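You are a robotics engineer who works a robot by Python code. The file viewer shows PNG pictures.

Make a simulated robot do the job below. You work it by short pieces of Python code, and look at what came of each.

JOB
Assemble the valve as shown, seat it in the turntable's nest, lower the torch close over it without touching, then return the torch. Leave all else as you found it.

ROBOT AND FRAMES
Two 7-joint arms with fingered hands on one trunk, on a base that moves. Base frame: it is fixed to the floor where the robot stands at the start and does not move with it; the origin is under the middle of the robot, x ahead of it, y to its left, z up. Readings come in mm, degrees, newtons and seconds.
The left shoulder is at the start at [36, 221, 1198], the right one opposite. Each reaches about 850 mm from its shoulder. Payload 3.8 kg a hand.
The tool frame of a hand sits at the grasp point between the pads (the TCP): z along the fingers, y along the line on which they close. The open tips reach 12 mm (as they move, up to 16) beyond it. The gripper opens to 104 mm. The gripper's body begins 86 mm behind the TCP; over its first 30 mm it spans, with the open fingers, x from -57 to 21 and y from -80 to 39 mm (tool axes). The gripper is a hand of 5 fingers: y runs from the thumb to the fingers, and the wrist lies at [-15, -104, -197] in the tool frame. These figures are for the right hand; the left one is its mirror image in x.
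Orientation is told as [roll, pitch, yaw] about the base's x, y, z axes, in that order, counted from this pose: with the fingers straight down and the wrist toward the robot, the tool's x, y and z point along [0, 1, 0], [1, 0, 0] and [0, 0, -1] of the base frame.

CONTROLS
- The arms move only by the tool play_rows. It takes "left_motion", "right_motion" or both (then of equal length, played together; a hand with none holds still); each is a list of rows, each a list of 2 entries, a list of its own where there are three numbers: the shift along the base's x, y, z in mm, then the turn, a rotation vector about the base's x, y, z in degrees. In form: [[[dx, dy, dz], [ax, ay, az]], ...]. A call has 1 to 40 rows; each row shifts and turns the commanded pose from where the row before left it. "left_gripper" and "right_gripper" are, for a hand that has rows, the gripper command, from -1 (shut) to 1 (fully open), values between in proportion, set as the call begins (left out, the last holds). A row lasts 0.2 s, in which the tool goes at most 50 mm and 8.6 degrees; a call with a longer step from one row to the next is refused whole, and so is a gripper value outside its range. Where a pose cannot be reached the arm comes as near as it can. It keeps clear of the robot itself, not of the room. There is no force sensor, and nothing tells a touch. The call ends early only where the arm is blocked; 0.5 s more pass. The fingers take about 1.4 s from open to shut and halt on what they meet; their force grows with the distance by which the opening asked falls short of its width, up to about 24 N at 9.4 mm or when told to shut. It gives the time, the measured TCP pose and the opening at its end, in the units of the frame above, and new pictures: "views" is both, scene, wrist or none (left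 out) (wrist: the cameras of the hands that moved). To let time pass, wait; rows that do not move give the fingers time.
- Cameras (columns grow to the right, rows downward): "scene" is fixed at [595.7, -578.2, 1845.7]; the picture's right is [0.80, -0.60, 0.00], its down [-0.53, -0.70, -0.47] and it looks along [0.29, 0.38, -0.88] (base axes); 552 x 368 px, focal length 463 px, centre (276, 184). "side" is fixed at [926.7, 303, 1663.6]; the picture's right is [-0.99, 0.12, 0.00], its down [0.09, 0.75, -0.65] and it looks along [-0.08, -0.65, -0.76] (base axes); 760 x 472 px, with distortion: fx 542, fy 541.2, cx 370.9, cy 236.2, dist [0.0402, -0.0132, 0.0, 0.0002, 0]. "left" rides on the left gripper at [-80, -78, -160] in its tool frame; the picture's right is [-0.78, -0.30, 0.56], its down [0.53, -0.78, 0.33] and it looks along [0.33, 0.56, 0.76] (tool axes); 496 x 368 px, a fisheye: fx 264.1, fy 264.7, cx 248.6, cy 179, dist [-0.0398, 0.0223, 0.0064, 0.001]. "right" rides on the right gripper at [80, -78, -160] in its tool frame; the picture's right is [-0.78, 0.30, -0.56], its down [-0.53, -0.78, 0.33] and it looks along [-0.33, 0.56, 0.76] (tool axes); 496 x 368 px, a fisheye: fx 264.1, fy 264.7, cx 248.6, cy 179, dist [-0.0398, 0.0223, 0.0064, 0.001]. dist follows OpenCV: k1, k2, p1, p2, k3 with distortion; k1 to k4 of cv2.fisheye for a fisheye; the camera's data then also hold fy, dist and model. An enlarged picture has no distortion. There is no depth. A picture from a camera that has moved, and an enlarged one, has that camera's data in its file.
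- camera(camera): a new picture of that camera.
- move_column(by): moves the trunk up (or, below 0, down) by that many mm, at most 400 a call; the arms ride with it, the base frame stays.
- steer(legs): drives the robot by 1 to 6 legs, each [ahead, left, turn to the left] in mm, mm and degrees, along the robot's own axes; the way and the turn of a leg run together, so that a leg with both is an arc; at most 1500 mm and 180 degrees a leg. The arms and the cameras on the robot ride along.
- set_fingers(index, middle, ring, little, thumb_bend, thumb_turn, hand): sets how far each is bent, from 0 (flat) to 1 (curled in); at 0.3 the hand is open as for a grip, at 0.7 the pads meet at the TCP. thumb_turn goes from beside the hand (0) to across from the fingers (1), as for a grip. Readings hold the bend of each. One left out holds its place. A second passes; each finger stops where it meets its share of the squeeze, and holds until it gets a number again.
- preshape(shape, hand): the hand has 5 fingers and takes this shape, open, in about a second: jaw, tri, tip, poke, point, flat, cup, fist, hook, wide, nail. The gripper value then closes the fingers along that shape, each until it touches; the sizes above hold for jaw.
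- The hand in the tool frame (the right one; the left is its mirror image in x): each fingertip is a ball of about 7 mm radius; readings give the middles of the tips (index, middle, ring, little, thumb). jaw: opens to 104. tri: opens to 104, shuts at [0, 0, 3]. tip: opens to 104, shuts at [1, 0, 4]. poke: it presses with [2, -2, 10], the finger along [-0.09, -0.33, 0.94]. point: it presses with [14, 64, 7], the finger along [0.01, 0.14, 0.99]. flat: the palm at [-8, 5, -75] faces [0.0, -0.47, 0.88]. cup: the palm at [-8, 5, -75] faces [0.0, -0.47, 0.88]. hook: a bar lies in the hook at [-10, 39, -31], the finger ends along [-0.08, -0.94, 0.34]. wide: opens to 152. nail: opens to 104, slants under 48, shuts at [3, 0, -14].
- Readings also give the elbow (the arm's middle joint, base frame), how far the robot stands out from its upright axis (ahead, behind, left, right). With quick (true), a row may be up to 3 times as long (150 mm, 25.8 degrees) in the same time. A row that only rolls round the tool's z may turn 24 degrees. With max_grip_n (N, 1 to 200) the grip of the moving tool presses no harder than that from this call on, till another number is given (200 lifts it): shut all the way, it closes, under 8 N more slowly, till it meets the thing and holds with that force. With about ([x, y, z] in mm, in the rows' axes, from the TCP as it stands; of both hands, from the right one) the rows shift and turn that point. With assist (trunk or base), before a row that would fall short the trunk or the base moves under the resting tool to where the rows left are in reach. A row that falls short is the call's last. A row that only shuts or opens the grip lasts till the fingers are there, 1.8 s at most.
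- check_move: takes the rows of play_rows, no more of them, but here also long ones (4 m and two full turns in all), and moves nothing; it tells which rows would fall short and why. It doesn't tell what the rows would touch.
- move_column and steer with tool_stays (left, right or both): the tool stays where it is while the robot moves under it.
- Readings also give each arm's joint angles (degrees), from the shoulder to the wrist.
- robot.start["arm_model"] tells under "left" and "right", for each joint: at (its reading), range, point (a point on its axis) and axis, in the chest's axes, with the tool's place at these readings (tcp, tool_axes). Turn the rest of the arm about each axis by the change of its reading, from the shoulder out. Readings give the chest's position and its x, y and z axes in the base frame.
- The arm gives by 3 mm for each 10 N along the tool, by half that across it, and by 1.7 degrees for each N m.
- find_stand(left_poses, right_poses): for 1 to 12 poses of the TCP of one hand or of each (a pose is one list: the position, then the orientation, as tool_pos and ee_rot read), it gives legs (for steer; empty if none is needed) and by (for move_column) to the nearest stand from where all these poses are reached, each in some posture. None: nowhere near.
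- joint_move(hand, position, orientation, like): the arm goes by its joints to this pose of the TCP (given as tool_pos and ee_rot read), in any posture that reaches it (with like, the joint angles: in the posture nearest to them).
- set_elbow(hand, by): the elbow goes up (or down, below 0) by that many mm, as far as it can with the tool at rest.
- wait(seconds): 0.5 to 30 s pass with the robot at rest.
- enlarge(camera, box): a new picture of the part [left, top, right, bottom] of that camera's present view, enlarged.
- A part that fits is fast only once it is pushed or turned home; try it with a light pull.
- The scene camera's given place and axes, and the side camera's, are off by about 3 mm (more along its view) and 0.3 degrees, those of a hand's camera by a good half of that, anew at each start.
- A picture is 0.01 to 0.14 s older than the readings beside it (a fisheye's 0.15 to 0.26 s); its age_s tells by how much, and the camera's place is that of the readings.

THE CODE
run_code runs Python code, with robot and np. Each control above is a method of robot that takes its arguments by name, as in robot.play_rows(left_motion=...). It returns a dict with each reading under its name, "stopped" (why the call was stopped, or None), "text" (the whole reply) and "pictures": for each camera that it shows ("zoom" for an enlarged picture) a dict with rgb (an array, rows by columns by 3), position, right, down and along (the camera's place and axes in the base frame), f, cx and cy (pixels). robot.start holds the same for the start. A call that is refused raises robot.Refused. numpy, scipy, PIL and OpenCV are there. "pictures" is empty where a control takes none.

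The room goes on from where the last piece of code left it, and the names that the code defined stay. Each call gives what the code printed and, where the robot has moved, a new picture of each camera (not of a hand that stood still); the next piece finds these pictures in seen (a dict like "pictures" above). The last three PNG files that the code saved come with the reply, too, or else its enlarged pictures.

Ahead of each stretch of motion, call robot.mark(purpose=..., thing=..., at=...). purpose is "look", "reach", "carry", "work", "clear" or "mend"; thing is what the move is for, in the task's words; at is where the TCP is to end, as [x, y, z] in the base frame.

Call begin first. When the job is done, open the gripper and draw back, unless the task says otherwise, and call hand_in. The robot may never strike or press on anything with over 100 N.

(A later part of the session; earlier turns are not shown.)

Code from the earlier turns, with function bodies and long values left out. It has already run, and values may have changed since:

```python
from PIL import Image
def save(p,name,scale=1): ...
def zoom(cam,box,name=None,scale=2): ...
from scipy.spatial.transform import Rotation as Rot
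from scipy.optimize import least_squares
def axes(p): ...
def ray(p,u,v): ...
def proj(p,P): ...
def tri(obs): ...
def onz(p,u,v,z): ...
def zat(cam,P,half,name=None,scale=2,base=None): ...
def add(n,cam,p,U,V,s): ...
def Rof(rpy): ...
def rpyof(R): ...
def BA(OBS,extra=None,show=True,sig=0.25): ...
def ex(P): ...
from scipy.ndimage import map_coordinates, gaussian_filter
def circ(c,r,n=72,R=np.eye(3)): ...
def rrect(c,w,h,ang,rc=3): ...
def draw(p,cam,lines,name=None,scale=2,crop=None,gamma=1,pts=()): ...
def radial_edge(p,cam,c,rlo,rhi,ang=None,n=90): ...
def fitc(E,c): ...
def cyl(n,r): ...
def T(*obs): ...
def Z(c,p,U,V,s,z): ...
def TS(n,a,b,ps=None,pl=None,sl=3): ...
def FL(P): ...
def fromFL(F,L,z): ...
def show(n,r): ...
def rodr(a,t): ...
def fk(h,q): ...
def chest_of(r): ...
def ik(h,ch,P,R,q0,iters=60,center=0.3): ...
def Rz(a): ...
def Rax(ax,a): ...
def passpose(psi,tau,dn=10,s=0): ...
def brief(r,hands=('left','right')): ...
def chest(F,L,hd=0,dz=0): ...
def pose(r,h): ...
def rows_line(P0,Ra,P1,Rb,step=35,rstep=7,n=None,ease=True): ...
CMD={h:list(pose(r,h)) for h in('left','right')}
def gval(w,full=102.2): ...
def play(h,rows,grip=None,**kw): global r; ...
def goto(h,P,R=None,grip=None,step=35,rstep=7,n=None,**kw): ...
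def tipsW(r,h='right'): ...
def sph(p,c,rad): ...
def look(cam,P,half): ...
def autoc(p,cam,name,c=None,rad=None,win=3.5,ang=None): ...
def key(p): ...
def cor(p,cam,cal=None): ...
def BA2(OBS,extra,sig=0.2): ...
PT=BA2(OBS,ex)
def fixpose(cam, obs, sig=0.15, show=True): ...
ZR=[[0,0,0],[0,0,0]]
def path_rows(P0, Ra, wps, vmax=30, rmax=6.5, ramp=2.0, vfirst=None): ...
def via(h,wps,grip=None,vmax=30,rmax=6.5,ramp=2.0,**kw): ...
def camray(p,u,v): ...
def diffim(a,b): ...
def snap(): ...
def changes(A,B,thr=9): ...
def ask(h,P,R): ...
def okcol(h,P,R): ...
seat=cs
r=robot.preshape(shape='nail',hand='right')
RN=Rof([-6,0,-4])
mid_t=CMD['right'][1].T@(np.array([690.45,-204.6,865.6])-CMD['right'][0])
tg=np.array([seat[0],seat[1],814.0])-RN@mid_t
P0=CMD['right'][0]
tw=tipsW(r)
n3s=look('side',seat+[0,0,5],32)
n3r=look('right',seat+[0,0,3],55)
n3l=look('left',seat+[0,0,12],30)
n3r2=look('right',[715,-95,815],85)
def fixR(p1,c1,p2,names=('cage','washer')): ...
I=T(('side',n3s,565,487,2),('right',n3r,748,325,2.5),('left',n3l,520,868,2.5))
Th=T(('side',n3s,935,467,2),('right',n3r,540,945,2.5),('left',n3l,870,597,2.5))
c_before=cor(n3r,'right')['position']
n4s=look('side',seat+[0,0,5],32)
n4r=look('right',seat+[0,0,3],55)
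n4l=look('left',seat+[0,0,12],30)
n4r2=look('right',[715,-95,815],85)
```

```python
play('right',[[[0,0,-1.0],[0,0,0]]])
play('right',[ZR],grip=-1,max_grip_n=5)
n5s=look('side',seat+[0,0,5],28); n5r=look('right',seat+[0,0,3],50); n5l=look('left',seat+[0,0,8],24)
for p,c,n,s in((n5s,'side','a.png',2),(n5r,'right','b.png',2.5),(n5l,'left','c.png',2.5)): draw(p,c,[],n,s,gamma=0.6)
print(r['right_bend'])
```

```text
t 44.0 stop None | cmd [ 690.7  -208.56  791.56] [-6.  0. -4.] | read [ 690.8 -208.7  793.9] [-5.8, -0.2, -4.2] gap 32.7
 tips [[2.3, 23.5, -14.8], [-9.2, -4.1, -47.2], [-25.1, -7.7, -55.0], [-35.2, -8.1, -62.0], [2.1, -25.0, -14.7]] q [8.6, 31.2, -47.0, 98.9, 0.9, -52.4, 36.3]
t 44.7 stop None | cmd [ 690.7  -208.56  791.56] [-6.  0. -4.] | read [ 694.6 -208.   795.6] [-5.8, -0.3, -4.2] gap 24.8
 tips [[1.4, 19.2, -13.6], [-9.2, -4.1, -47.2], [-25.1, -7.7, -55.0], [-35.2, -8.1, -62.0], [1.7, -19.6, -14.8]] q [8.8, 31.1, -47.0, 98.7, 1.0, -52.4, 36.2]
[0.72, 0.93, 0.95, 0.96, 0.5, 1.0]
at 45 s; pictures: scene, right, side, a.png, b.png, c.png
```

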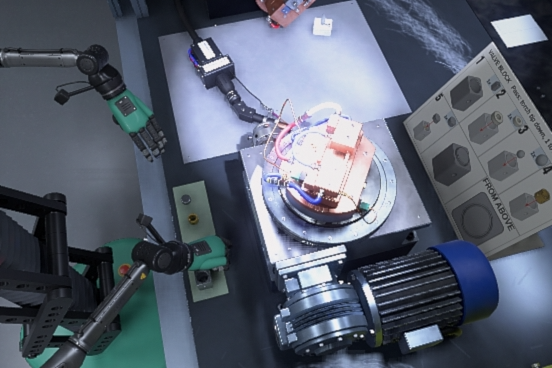

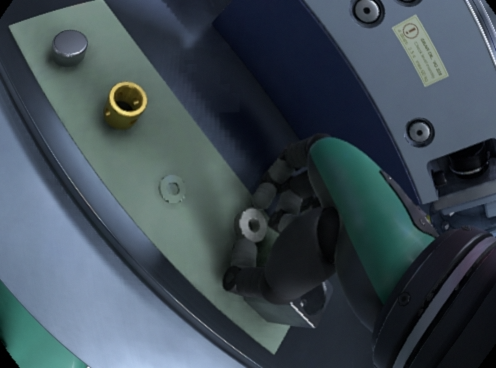

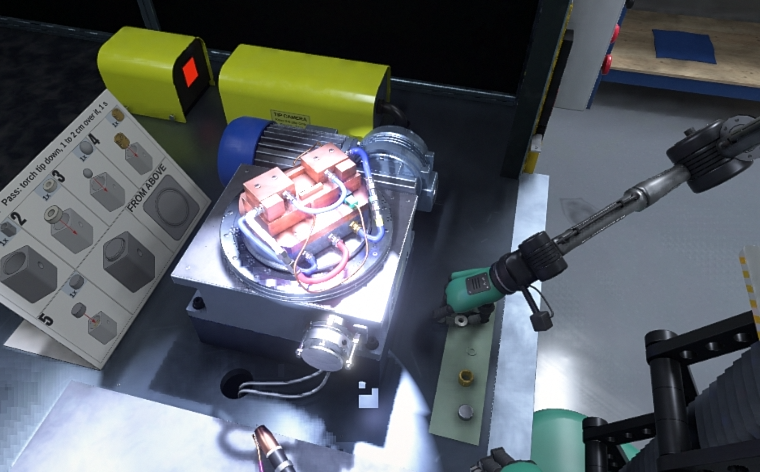

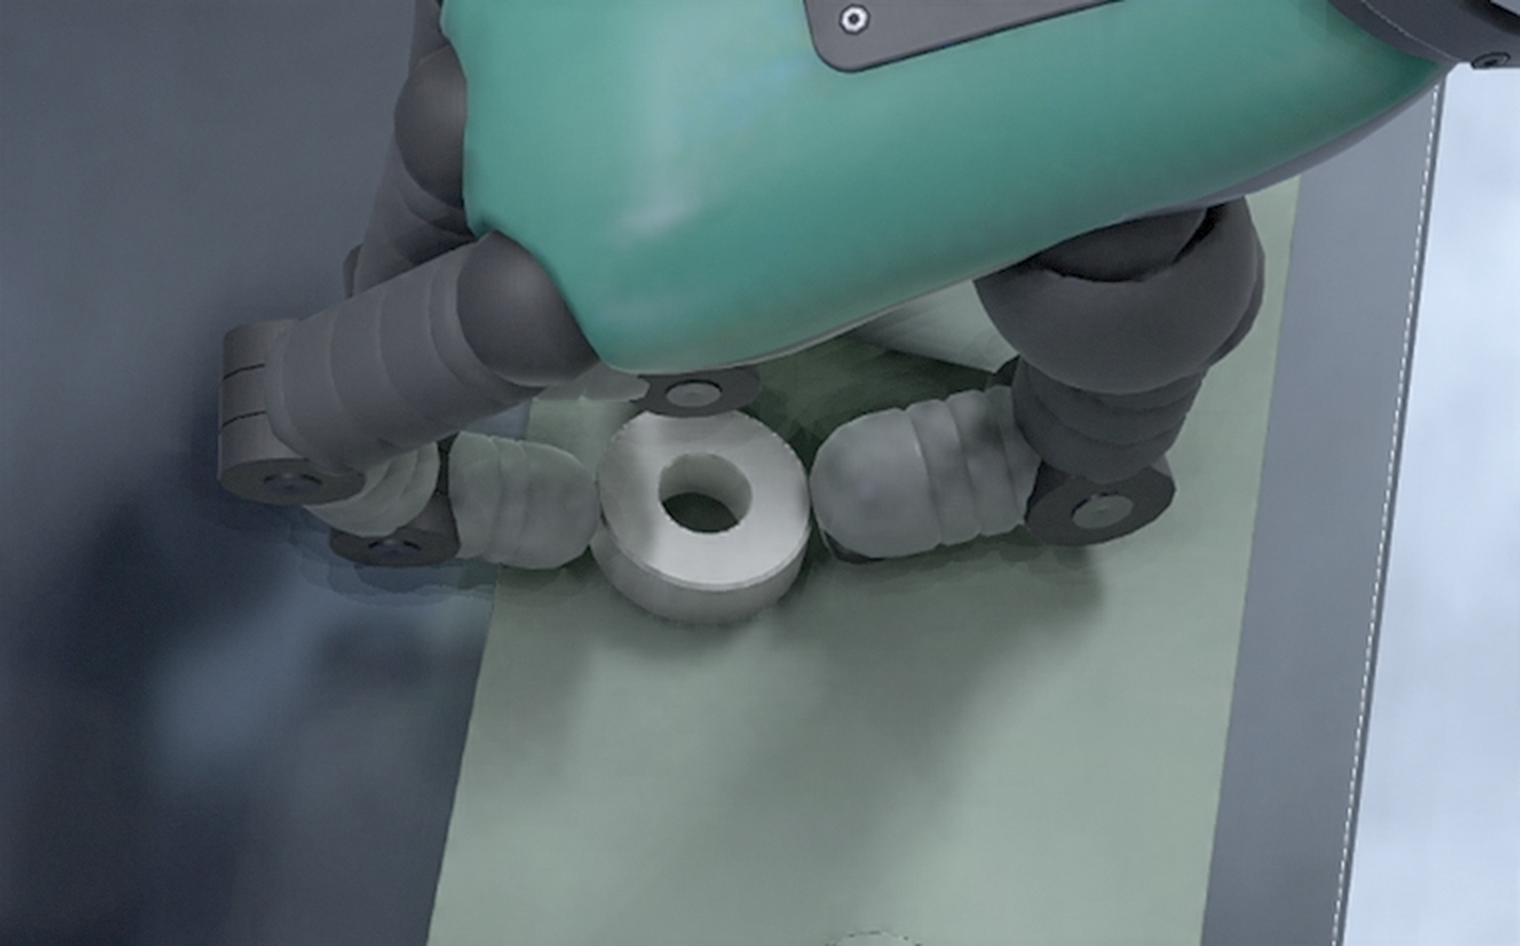

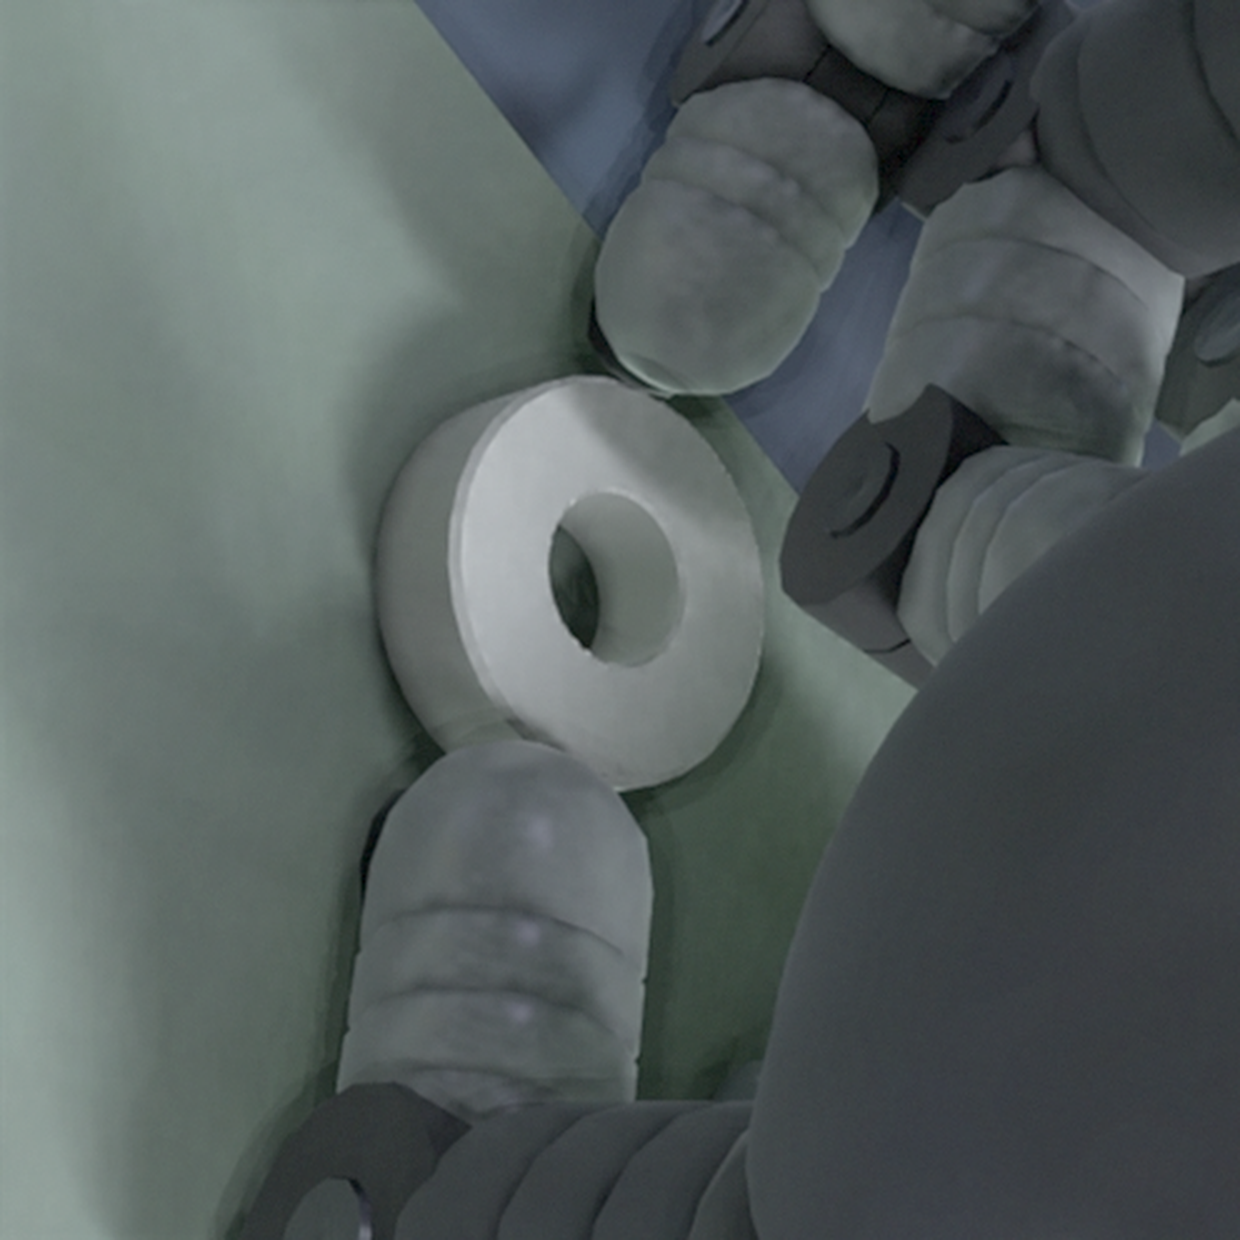

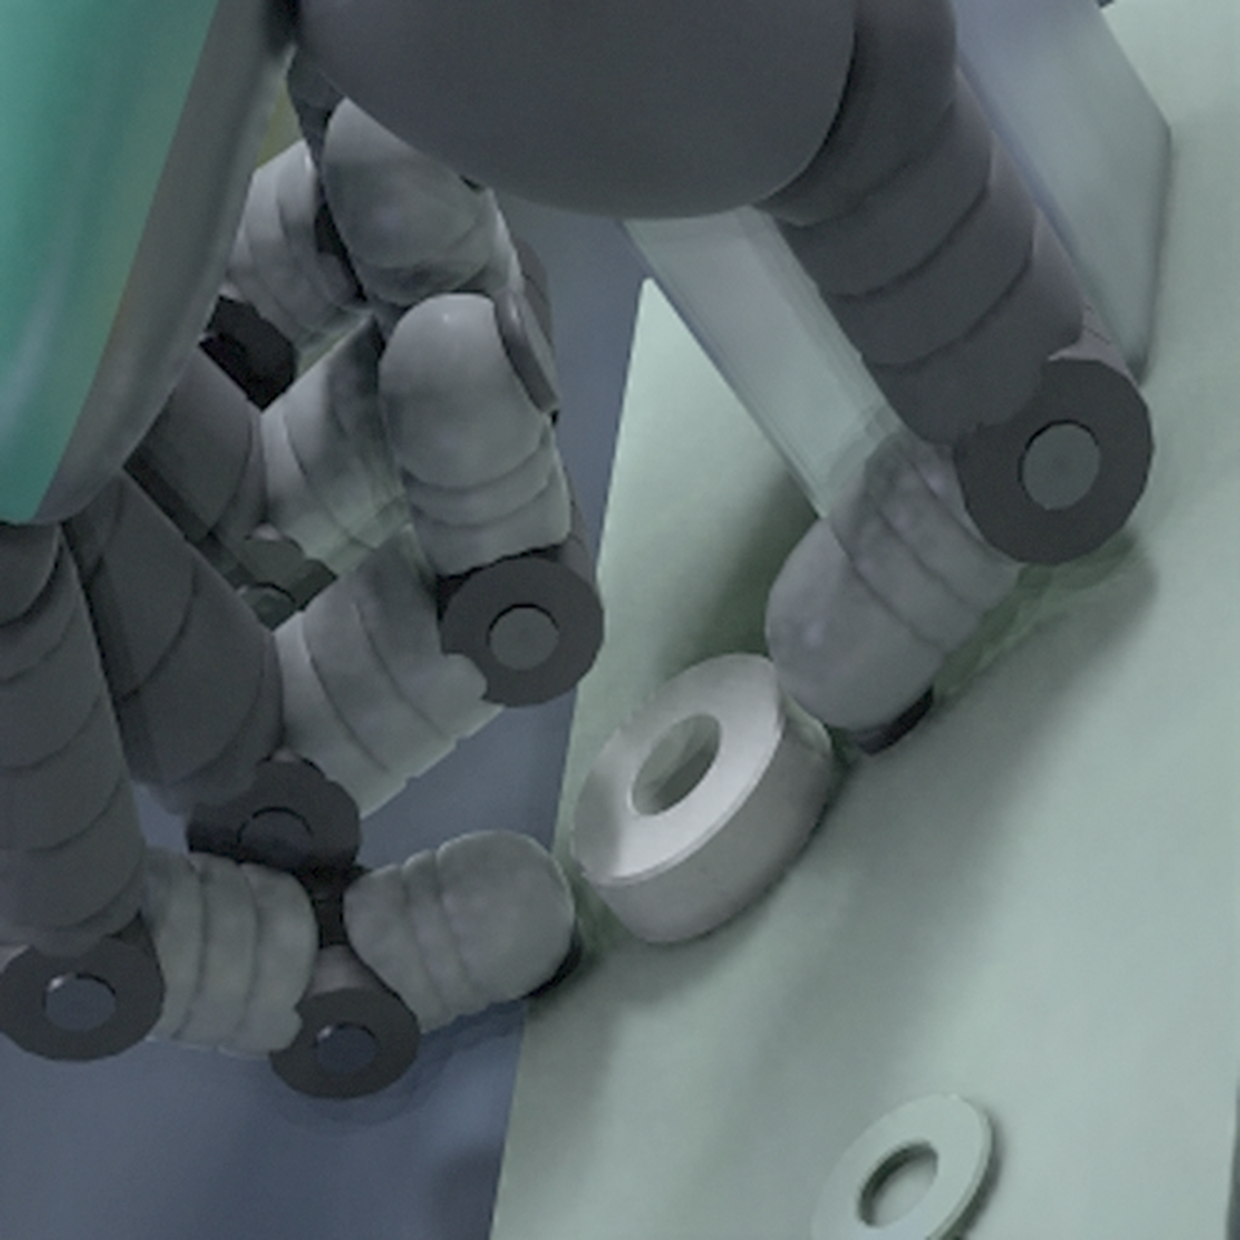

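```python
play('right',[[[0.5,0,0.8],[0,0,0]],[[0.5,0,0.7],[0,0,0]],ZR,ZR,ZR])
n6s=look('side',seat+[0,0,5],28); n6r=look('right',seat+[2,0,3],50); n6l=look('left',seat+[0,0,8],24)
for p,c,n,s in((n6s,'side','a.png',2),(n6r,'right','b.png',2.5),(n6l,'left','c.png',2.5)): draw(p,c,[],n,s,gamma=0.6)
print(r['right_bend'])
```

```text
t 46.1 stop None | cmd [ 691.7  -208.56  793.06] [-6.  0. -4.] | read [ 692.3 -208.8  795.1] [-5.8, -0.1, -4.1] gap 19.9
 tips [[3.2, 17.3, -14.5], [-9.5, -2.9, -56.7], [-25.5, -6.7, -62.5], [-36.2, -7.5, -67.9], [2.7, -18.1, -15.2]] q [8.8, 31.1, -47.0, 98.8, 1.1, -52.6, 36.2]
[0.72, 1.0, 1.0, 1.0, 0.5, 1.0]
at 46 s; pictures: scene, right, side, a.png, b.png, c.png
```

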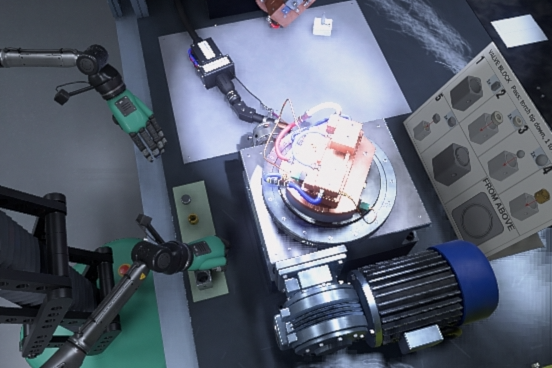

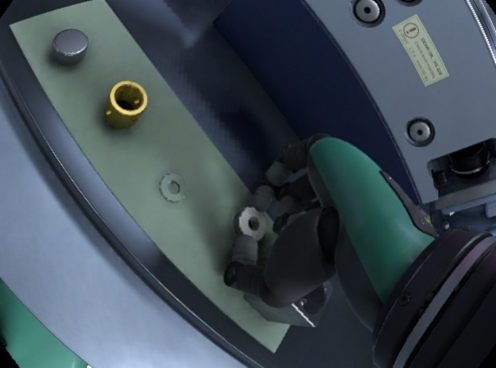

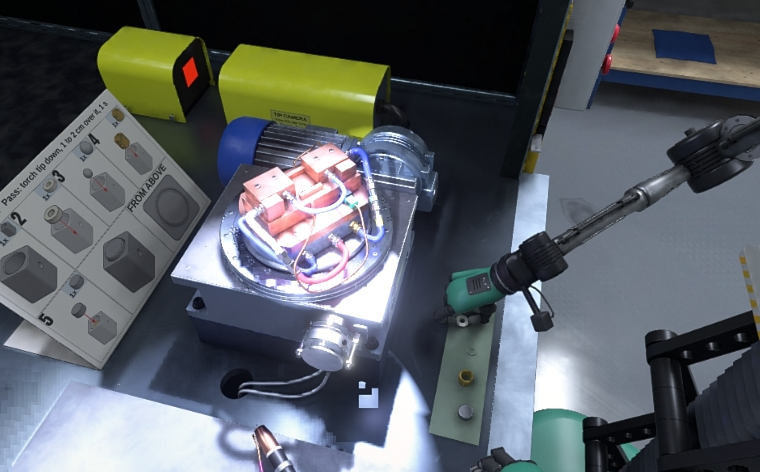

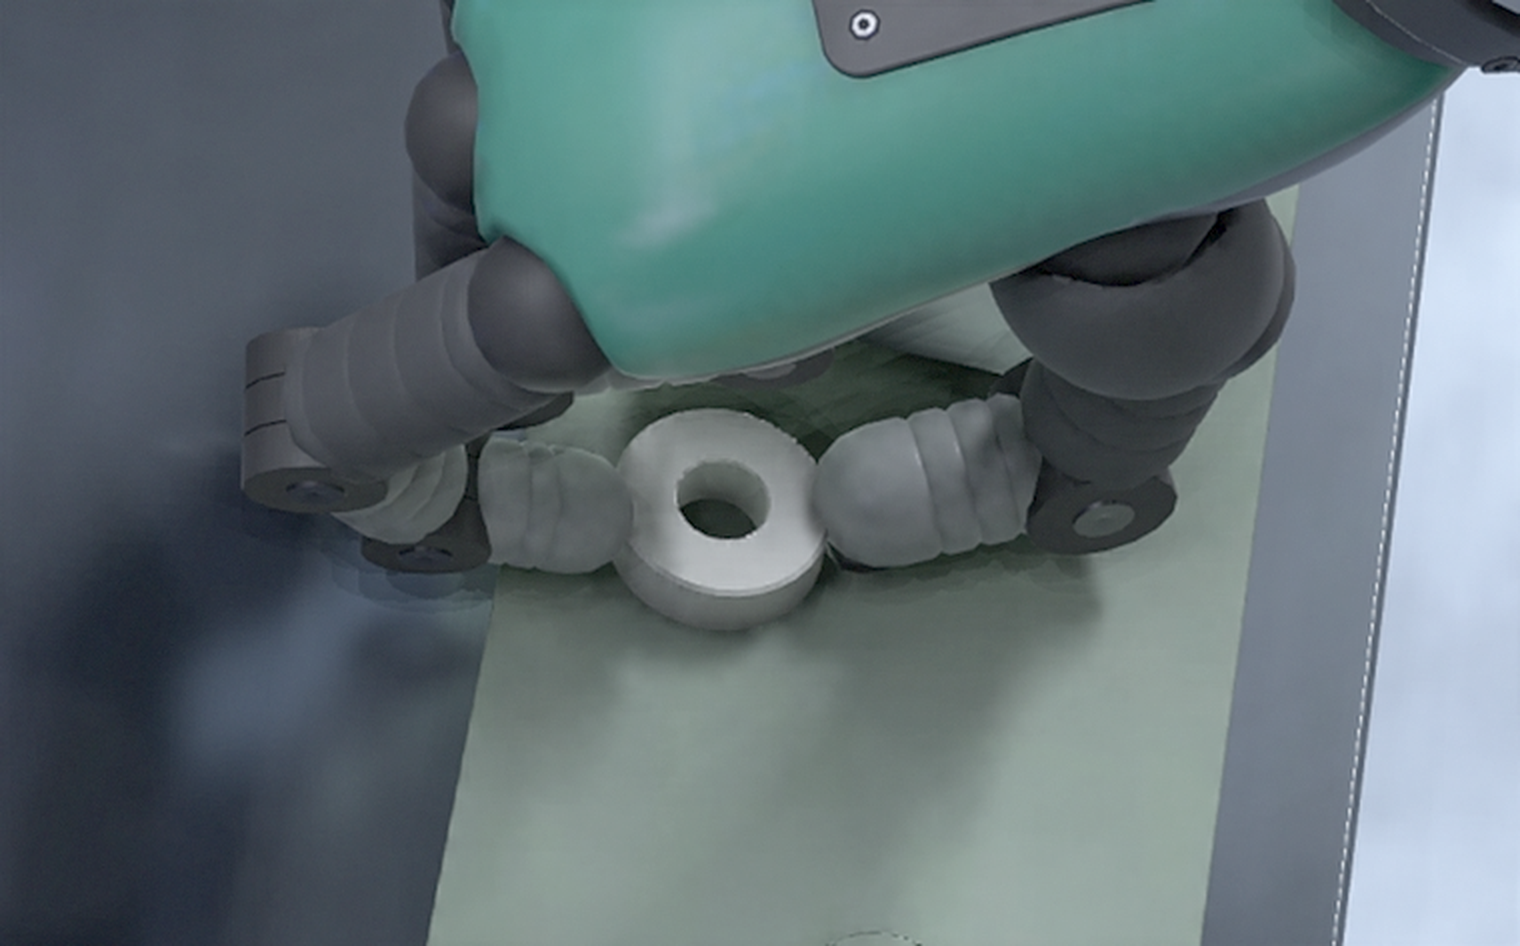

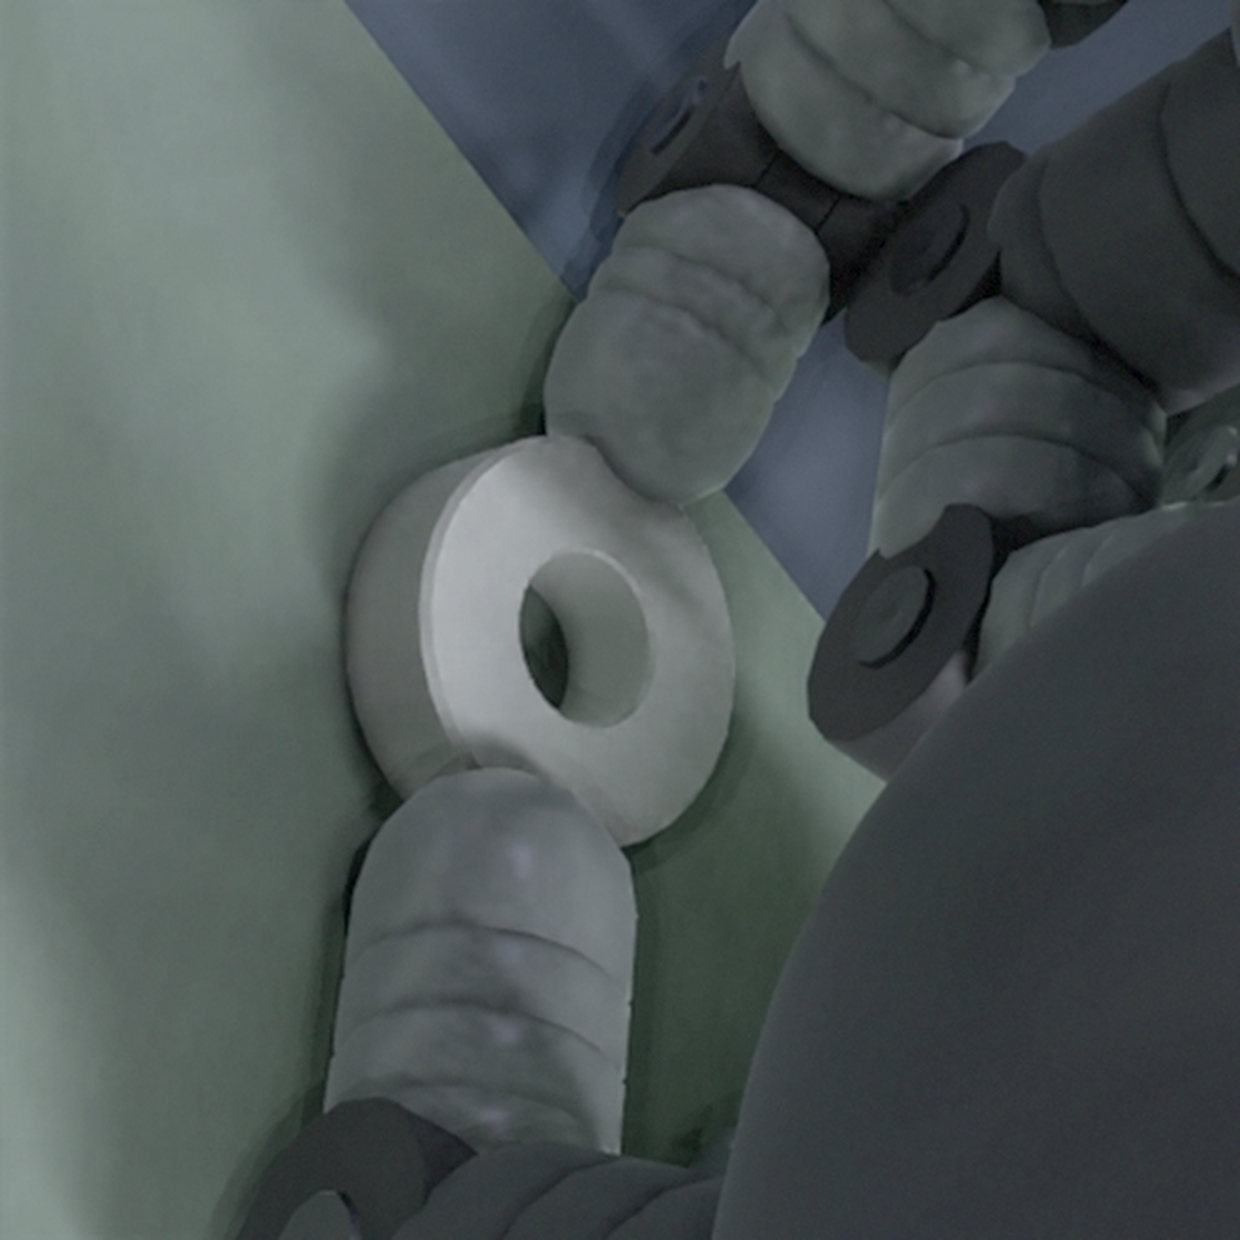

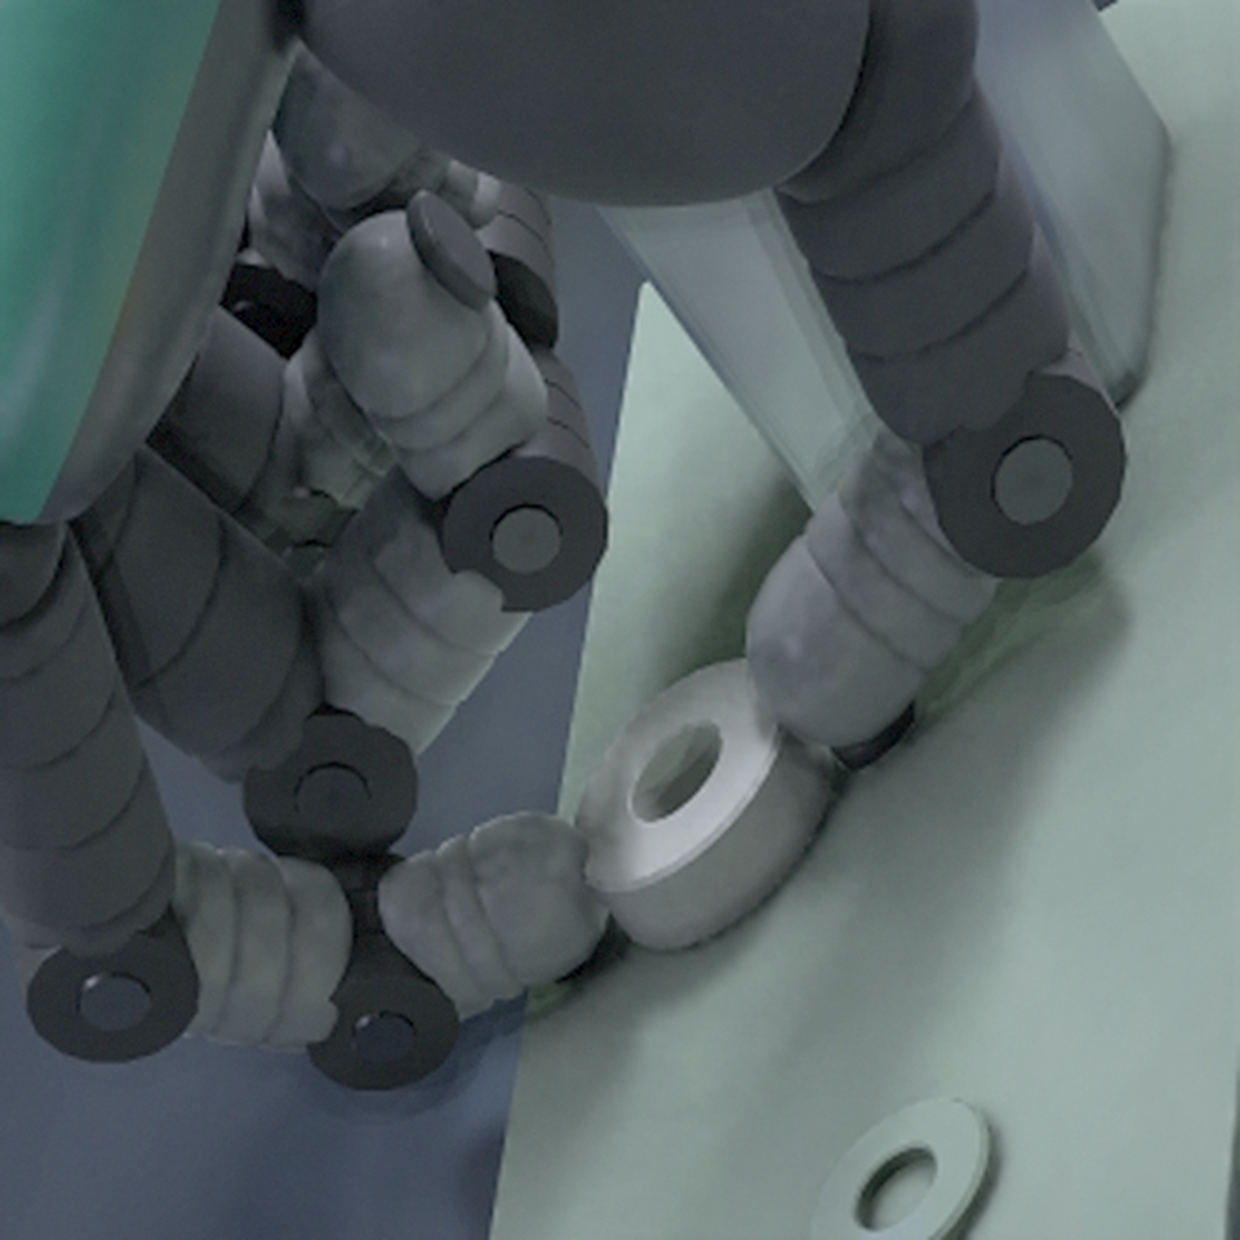

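```python
uv,cs6,rr,e=autoc(n6s,'side','seat',c=seat+[1.5,0,0],rad=5); print('on mat',cs6,rr,e)
uvA,_,rr,e=autoc(n6r,'right','seat',c=cs6,rad=5); dA=camray(n6r,*uvA); print(rr,e)
def inhand(guess,half=50):
    p=look('right',guess,half); u=p['cx']+p['f']*dA[0]/dA[2]; v=p['cy']+p['f']*dA[1]/dA[2]
    uv,_,rr,e=autoc(p,'right','seat',c=onz(cor(p,'right'),u,v,guess[2]),rad=5,win=2.0); print('in-hand shift',(camray(p,*uv)-dA)*185,round(rr,2),round(e,3)); return p,uv
robot.mark(purpose='carry',thing='white seat',at=[652,-241,838])
play('right',[[[0,0,3],[0,0,0]],[[0,0,6],[0,0,0]],[[0,0,4],[0,0,0]]])
n7r,uv=inhand(cs6+[0,0,12]); n7l=look('left',cs6+[0,0,14],24)
draw(n7r,'right',[],'a.png',2.5,gamma=0.6); draw(n7l,'left',[],'b.png',2.5,gamma=0.6)
```

```text
on mat [ 692.31 -204.77  810.2 ] 5.07311655386819 0.05610756364378755
4.945203312104014 0.039838439913667756
t 47.0 stop None | cmd [ 691.7  -208.56  806.06] [-6.  0. -4.] | read [ 692.2 -209.1  805.8] [-6.0, 0.2, -4.0] gap 19.4
 tips [[3.2, 17.3, -14.5], [-9.5, -2.9, -56.7], [-25.5, -6.7, -62.5], [-36.0, -5.8, -69.0], [2.7, -18.1, -15.2]] q [8.9, 31.7, -46.7, 100.9, 2.0, -54.6, 35.6]
in-hand shift [-0.15  0.21 -0.03] 4.8 0.055
at 47 s; pictures: scene, right, side, a.png, b.png
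```

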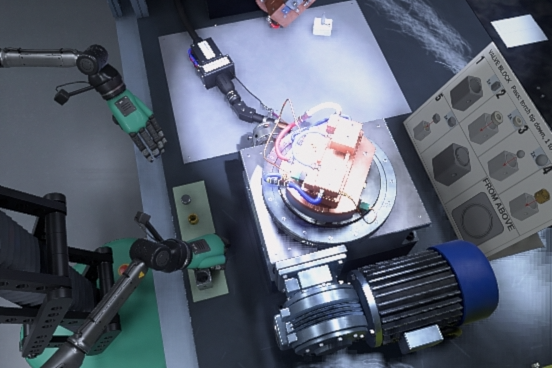

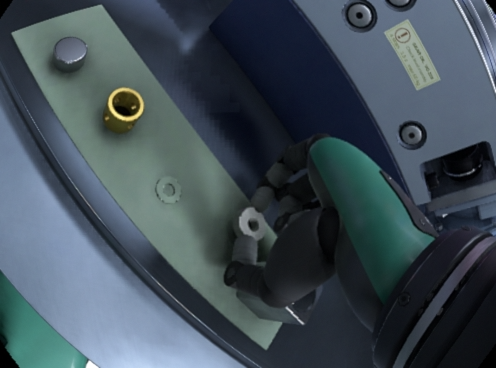

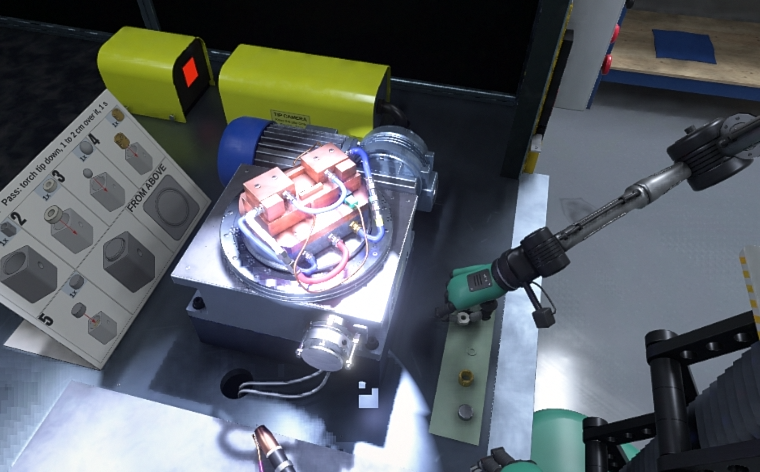

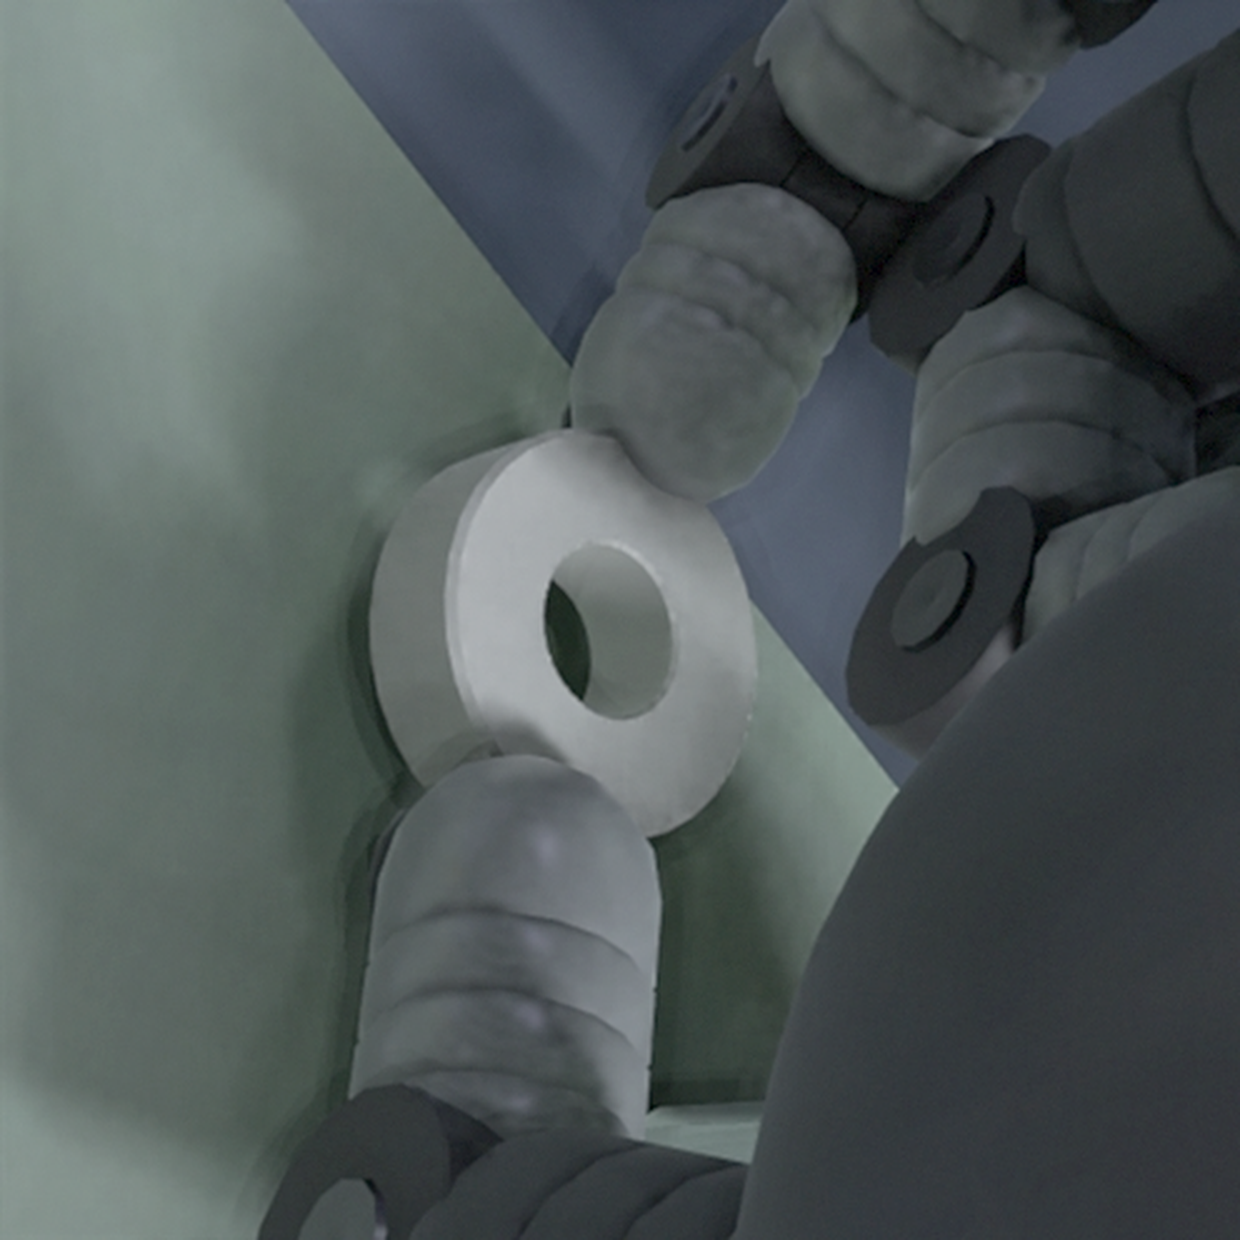

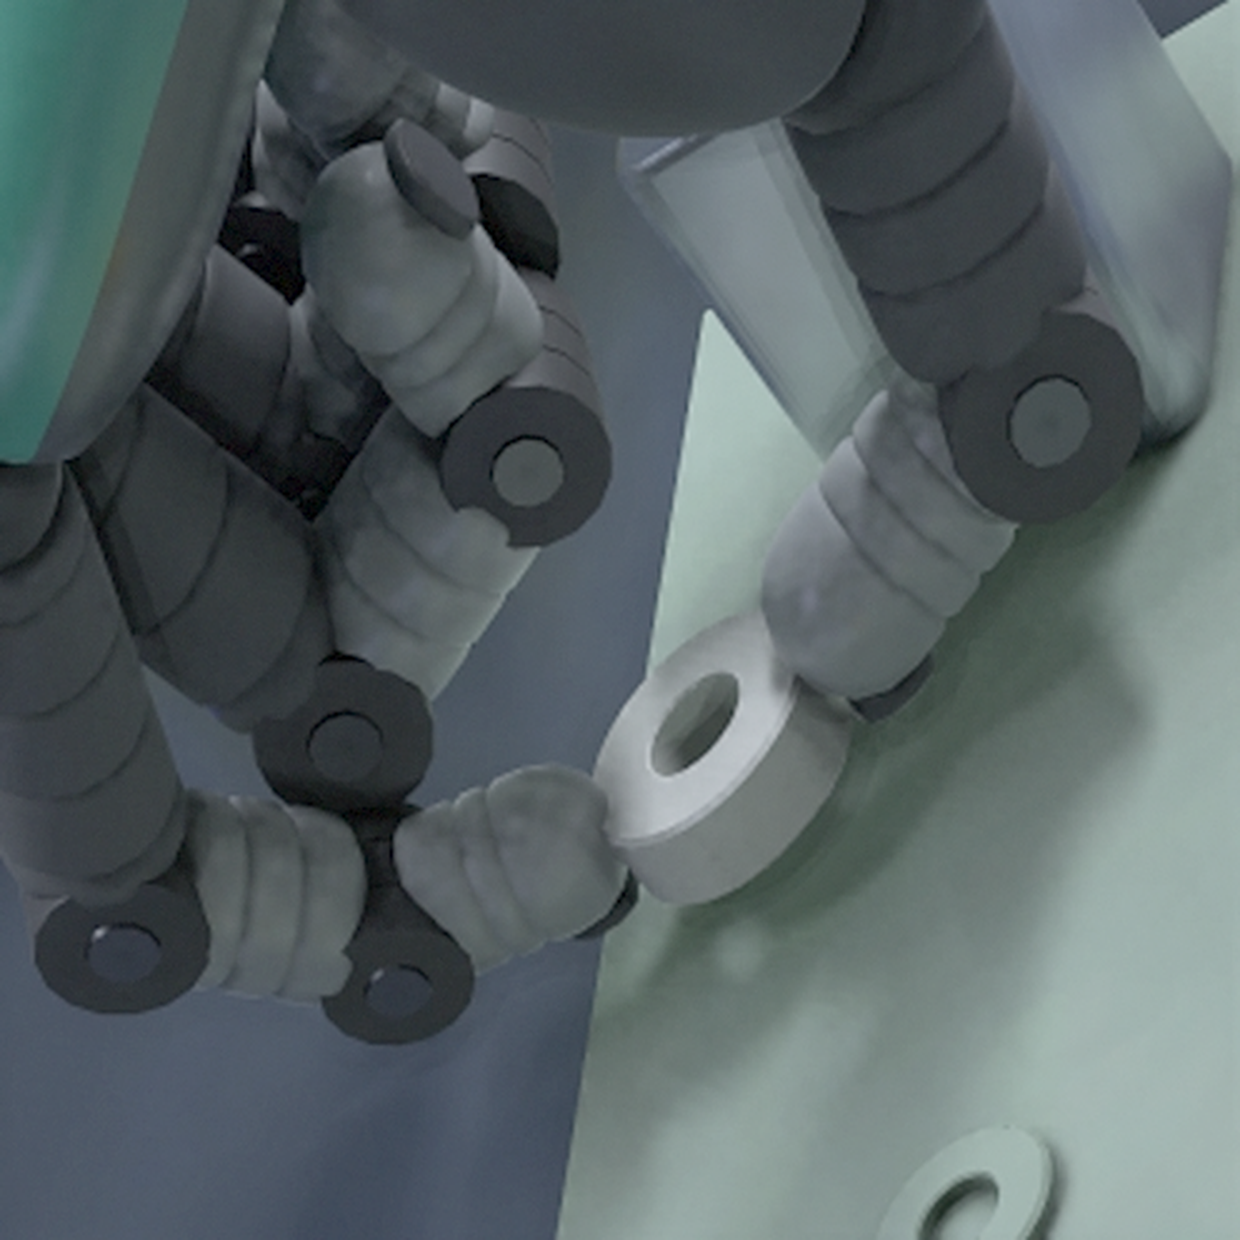

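```python
def edge_pts(p,cam,C,Rm,rad,h,angs,win):
    q=cor(p,cam); g=gaussian_filter(p['rgb'].astype(float),(0.8,0.8,0)); out=[]
    t=np.radians(angs); pts=lambda t:C+np.c_[rad*np.cos(t),rad*np.sin(t),h+0*t]@Rm.T
    uv=proj(q,pts(t)); tg=proj(q,pts(t+1e-3))-uv; nr=np.c_[tg[:,1],-tg[:,0]]; nr/=np.linalg.norm(nr,axis=1)[:,None]
    sc=p['f']/((C-q['position'])@q['along']); s=np.linspace(-win*sc,win*sc,41)
    for i in range(len(t)):
        xy=uv[i]+s[:,None]*nr[i]-0.5
        prof=np.stack([map_coordinates(g[...,k],[xy[:,1],xy[:,0]],order=1,mode='nearest') for k in range(3)],1)
        d=np.linalg.norm(np.gradient(prof,axis=0),axis=1)/(s[1]-s[0]); j=np.argmax(d*np.exp(-0.5*(s/(win*sc))**2))
        if 0<j<40 and d[j]>2.0: out.append((t[i],uv[i]+s[j]*nr[i],nr[i]))
    return out,sc
def fitpart(views,C0,rings,tilt0=(0,0),wins=(1.2,0.7,0.4,0.3),prior=None):
    # rings: (radius,h,'all'|'near'); returns centre, tilt (rotvec x,y deg)
    x=np.r_[C0,tilt0].astype(float)
    for win in wins:
        Rm=Rot.from_rotvec(np.radians([x[3],x[4],0])).as_matrix(); D=[]
        for p,cam in views:
            v=cor(p,cam)['position']-x[:3]; a0=np.degrees(np.arctan2(v[1],v[0]))
            for rad,h,mode in rings:
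                angs={'all':np.arange(0,360,5.),'near':a0+np.arange(-70,71,4.),'far':a0+180+np.arange(-70,71,4.)}[mode]
                e,sc=edge_pts(p,cam,x[:3],Rm,rad,h,angs,win)
                if e: D.append((cor(p,cam),rad,h,np.array([a[0] for a in e]),np.array([a[1] for a in e]),np.array([a[2] for a in e]),sc))
        def res(x):
            Rm=Rot.from_rotvec(np.radians([x[3],x[4],0])).as_matrix(); o=[]
            for q,rad,h,t,uv,nr,sc in D:
                o.append(((proj(q,x[:3]+np.c_[rad*np.cos(t),rad*np.sin(t),h+0*t]@Rm.T)-uv)*nr).sum(1)/sc)
            if prior is not None: o.append(prior(x))
            return np.concatenate(o)
        s=least_squares(res,x,loss='cauchy',f_scale=0.08); x=s.x
    return x,np.median(abs(s.fun)),len(s.fun)
SEATR=[(5.05,0,'all'),(11.85,-0.3,'far'),(11.95,-7.5,'near')]
def drawpart(p,cam,x,rings,scale=2):
    Rm=Rot.from_rotvec(np.radians([x[3],x[4],0])).as_matrix()
    return draw(p,cam,[circ(x[:3]+Rm@[0,0,h],rad,R=Rm) for rad,h,_ in rings],None,scale,gamma=0.6)
n7s=look('side',cs6+[0,0,12],25); n7r2=look('right',[715,-95,815],85)
fixR(None,None,n7r2,('cage','washer','cap'))
fixpose('left',[(n7l,709/2.5,310/2.5,PT['mat1'])])
for v in ([(n6r,'right')],[(n6s,'side')]): print('on mat',fitpart(v,cs6,SEATR,prior=lambda x:np.array([(x[2]-810.2)*0.05])))
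for v in ([(n7r,'right')],[(n7s,'side')],[(n7l,'left')],[(n7r,'right'),(n7s,'side'),(n7l,'left')]):
    f=fitpart(v,cs6+[-0.5,0,11],SEATR,prior=lambda x:np.array([(x[2]-821.3)*0.05])); print([c for p,c in v],f)
x7=f[0]
Image.fromarray(np.hstack([drawpart(n7r,'right',x7,SEATR)[:946],drawpart(n7s,'side',x7,SEATR)[:,300:1200]])).save('a.png')
```

```text
cage 11.58 0.016
washer 4.17 0.027
cap 10.44 0.037
delta [-0.85 -0.58 -0.46 -0.05 -0.02 -0.  ] res [0.16 0.04 0.1 ]
delta [ 0.16 -0.3   0.37 -0.18 -0.    0.07] res [0.03]
on mat (array([ 692.66, -205.36,  807.95,   -1.09,    0.45]), np.float64(0.03241816184649302), 136)
on mat (array([ 692.11, -205.24,  809.45,   -0.92,   -0.77]), np.float64(0.02596863858477392), 138)
['right'] (array([ 690.44, -203.33,  821.66,   -3.3 ,   -7.82]), np.float64(0.06272032776373727), 107)
['side'] (array([ 692.  , -204.  ,  821.71,   -0.06,    1.02]), np.float64(0.025946849851586427), 142)
['left'] (array([ 691.65, -199.86,  823.9 ,   -1.63,   -0.78]), np.float64(0.04591486994810905), 98)
['right', 'side', 'left'] (array([ 692.04, -203.93,  821.78,   -0.51,    0.92]), np.float64(0.05646538832636368), 315)
at 47 s; pictures: a.png
```

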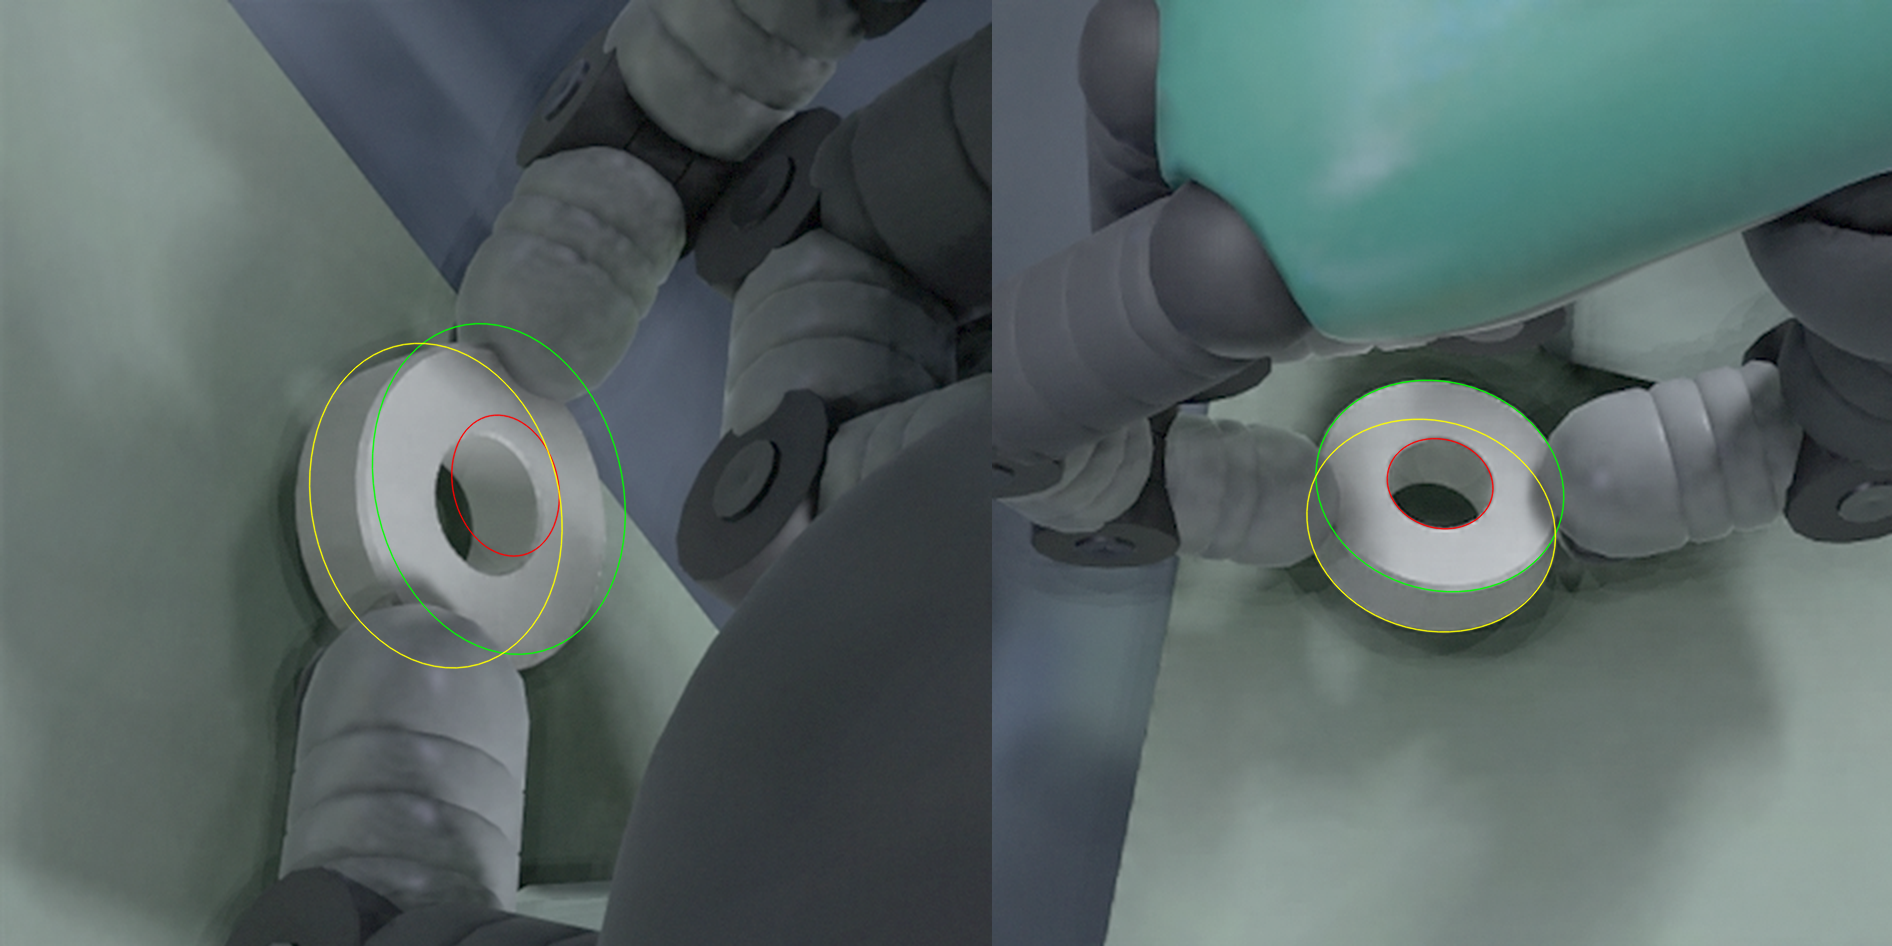

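```python
play('right',[[[0,0,d],[0,0,0]] for d in (3,6,7,7,7,5,2)])
g=x7[:3]+[0,0,37]
n8r,uv=inhand(g); n8s=look('side',g,25)
x8,e,n=fitpart([(n8s,'side')],g,SEATR,x7[3:],prior=lambda x:np.array([(x[2]-g[2])*0.3])); print(x8,e,n)
Image.fromarray(np.hstack([draw(n8r,'right',[],None,2,gamma=.6)[:946],drawpart(n8s,'side',x8,SEATR)[:,300:1200]])).save('a.png')
```

```text
t 48.7 stop None | cmd [ 691.7  -208.56  843.06] [-6.  0. -4.] | read [ 691.6 -208.4  844.1] [-6.0, 0.2, -4.0] gap 19.4
 tips [[3.2, 17.3, -14.5], [-9.5, -2.9, -56.7], [-25.5, -6.7, -62.5], [-36.0, -5.8, -69.0], [2.7, -18.1, -15.2]] q [10.2, 34.4, -46.1, 107.7, 4.9, -60.2, 35.4]
in-hand shift [-0.14  0.25 -0.04] 4.9 0.076
[ 691.45 -204.81  858.73   -0.19    1.78] 0.027440458436773674 142
at 49 s; pictures: scene, right, side, a.png
```

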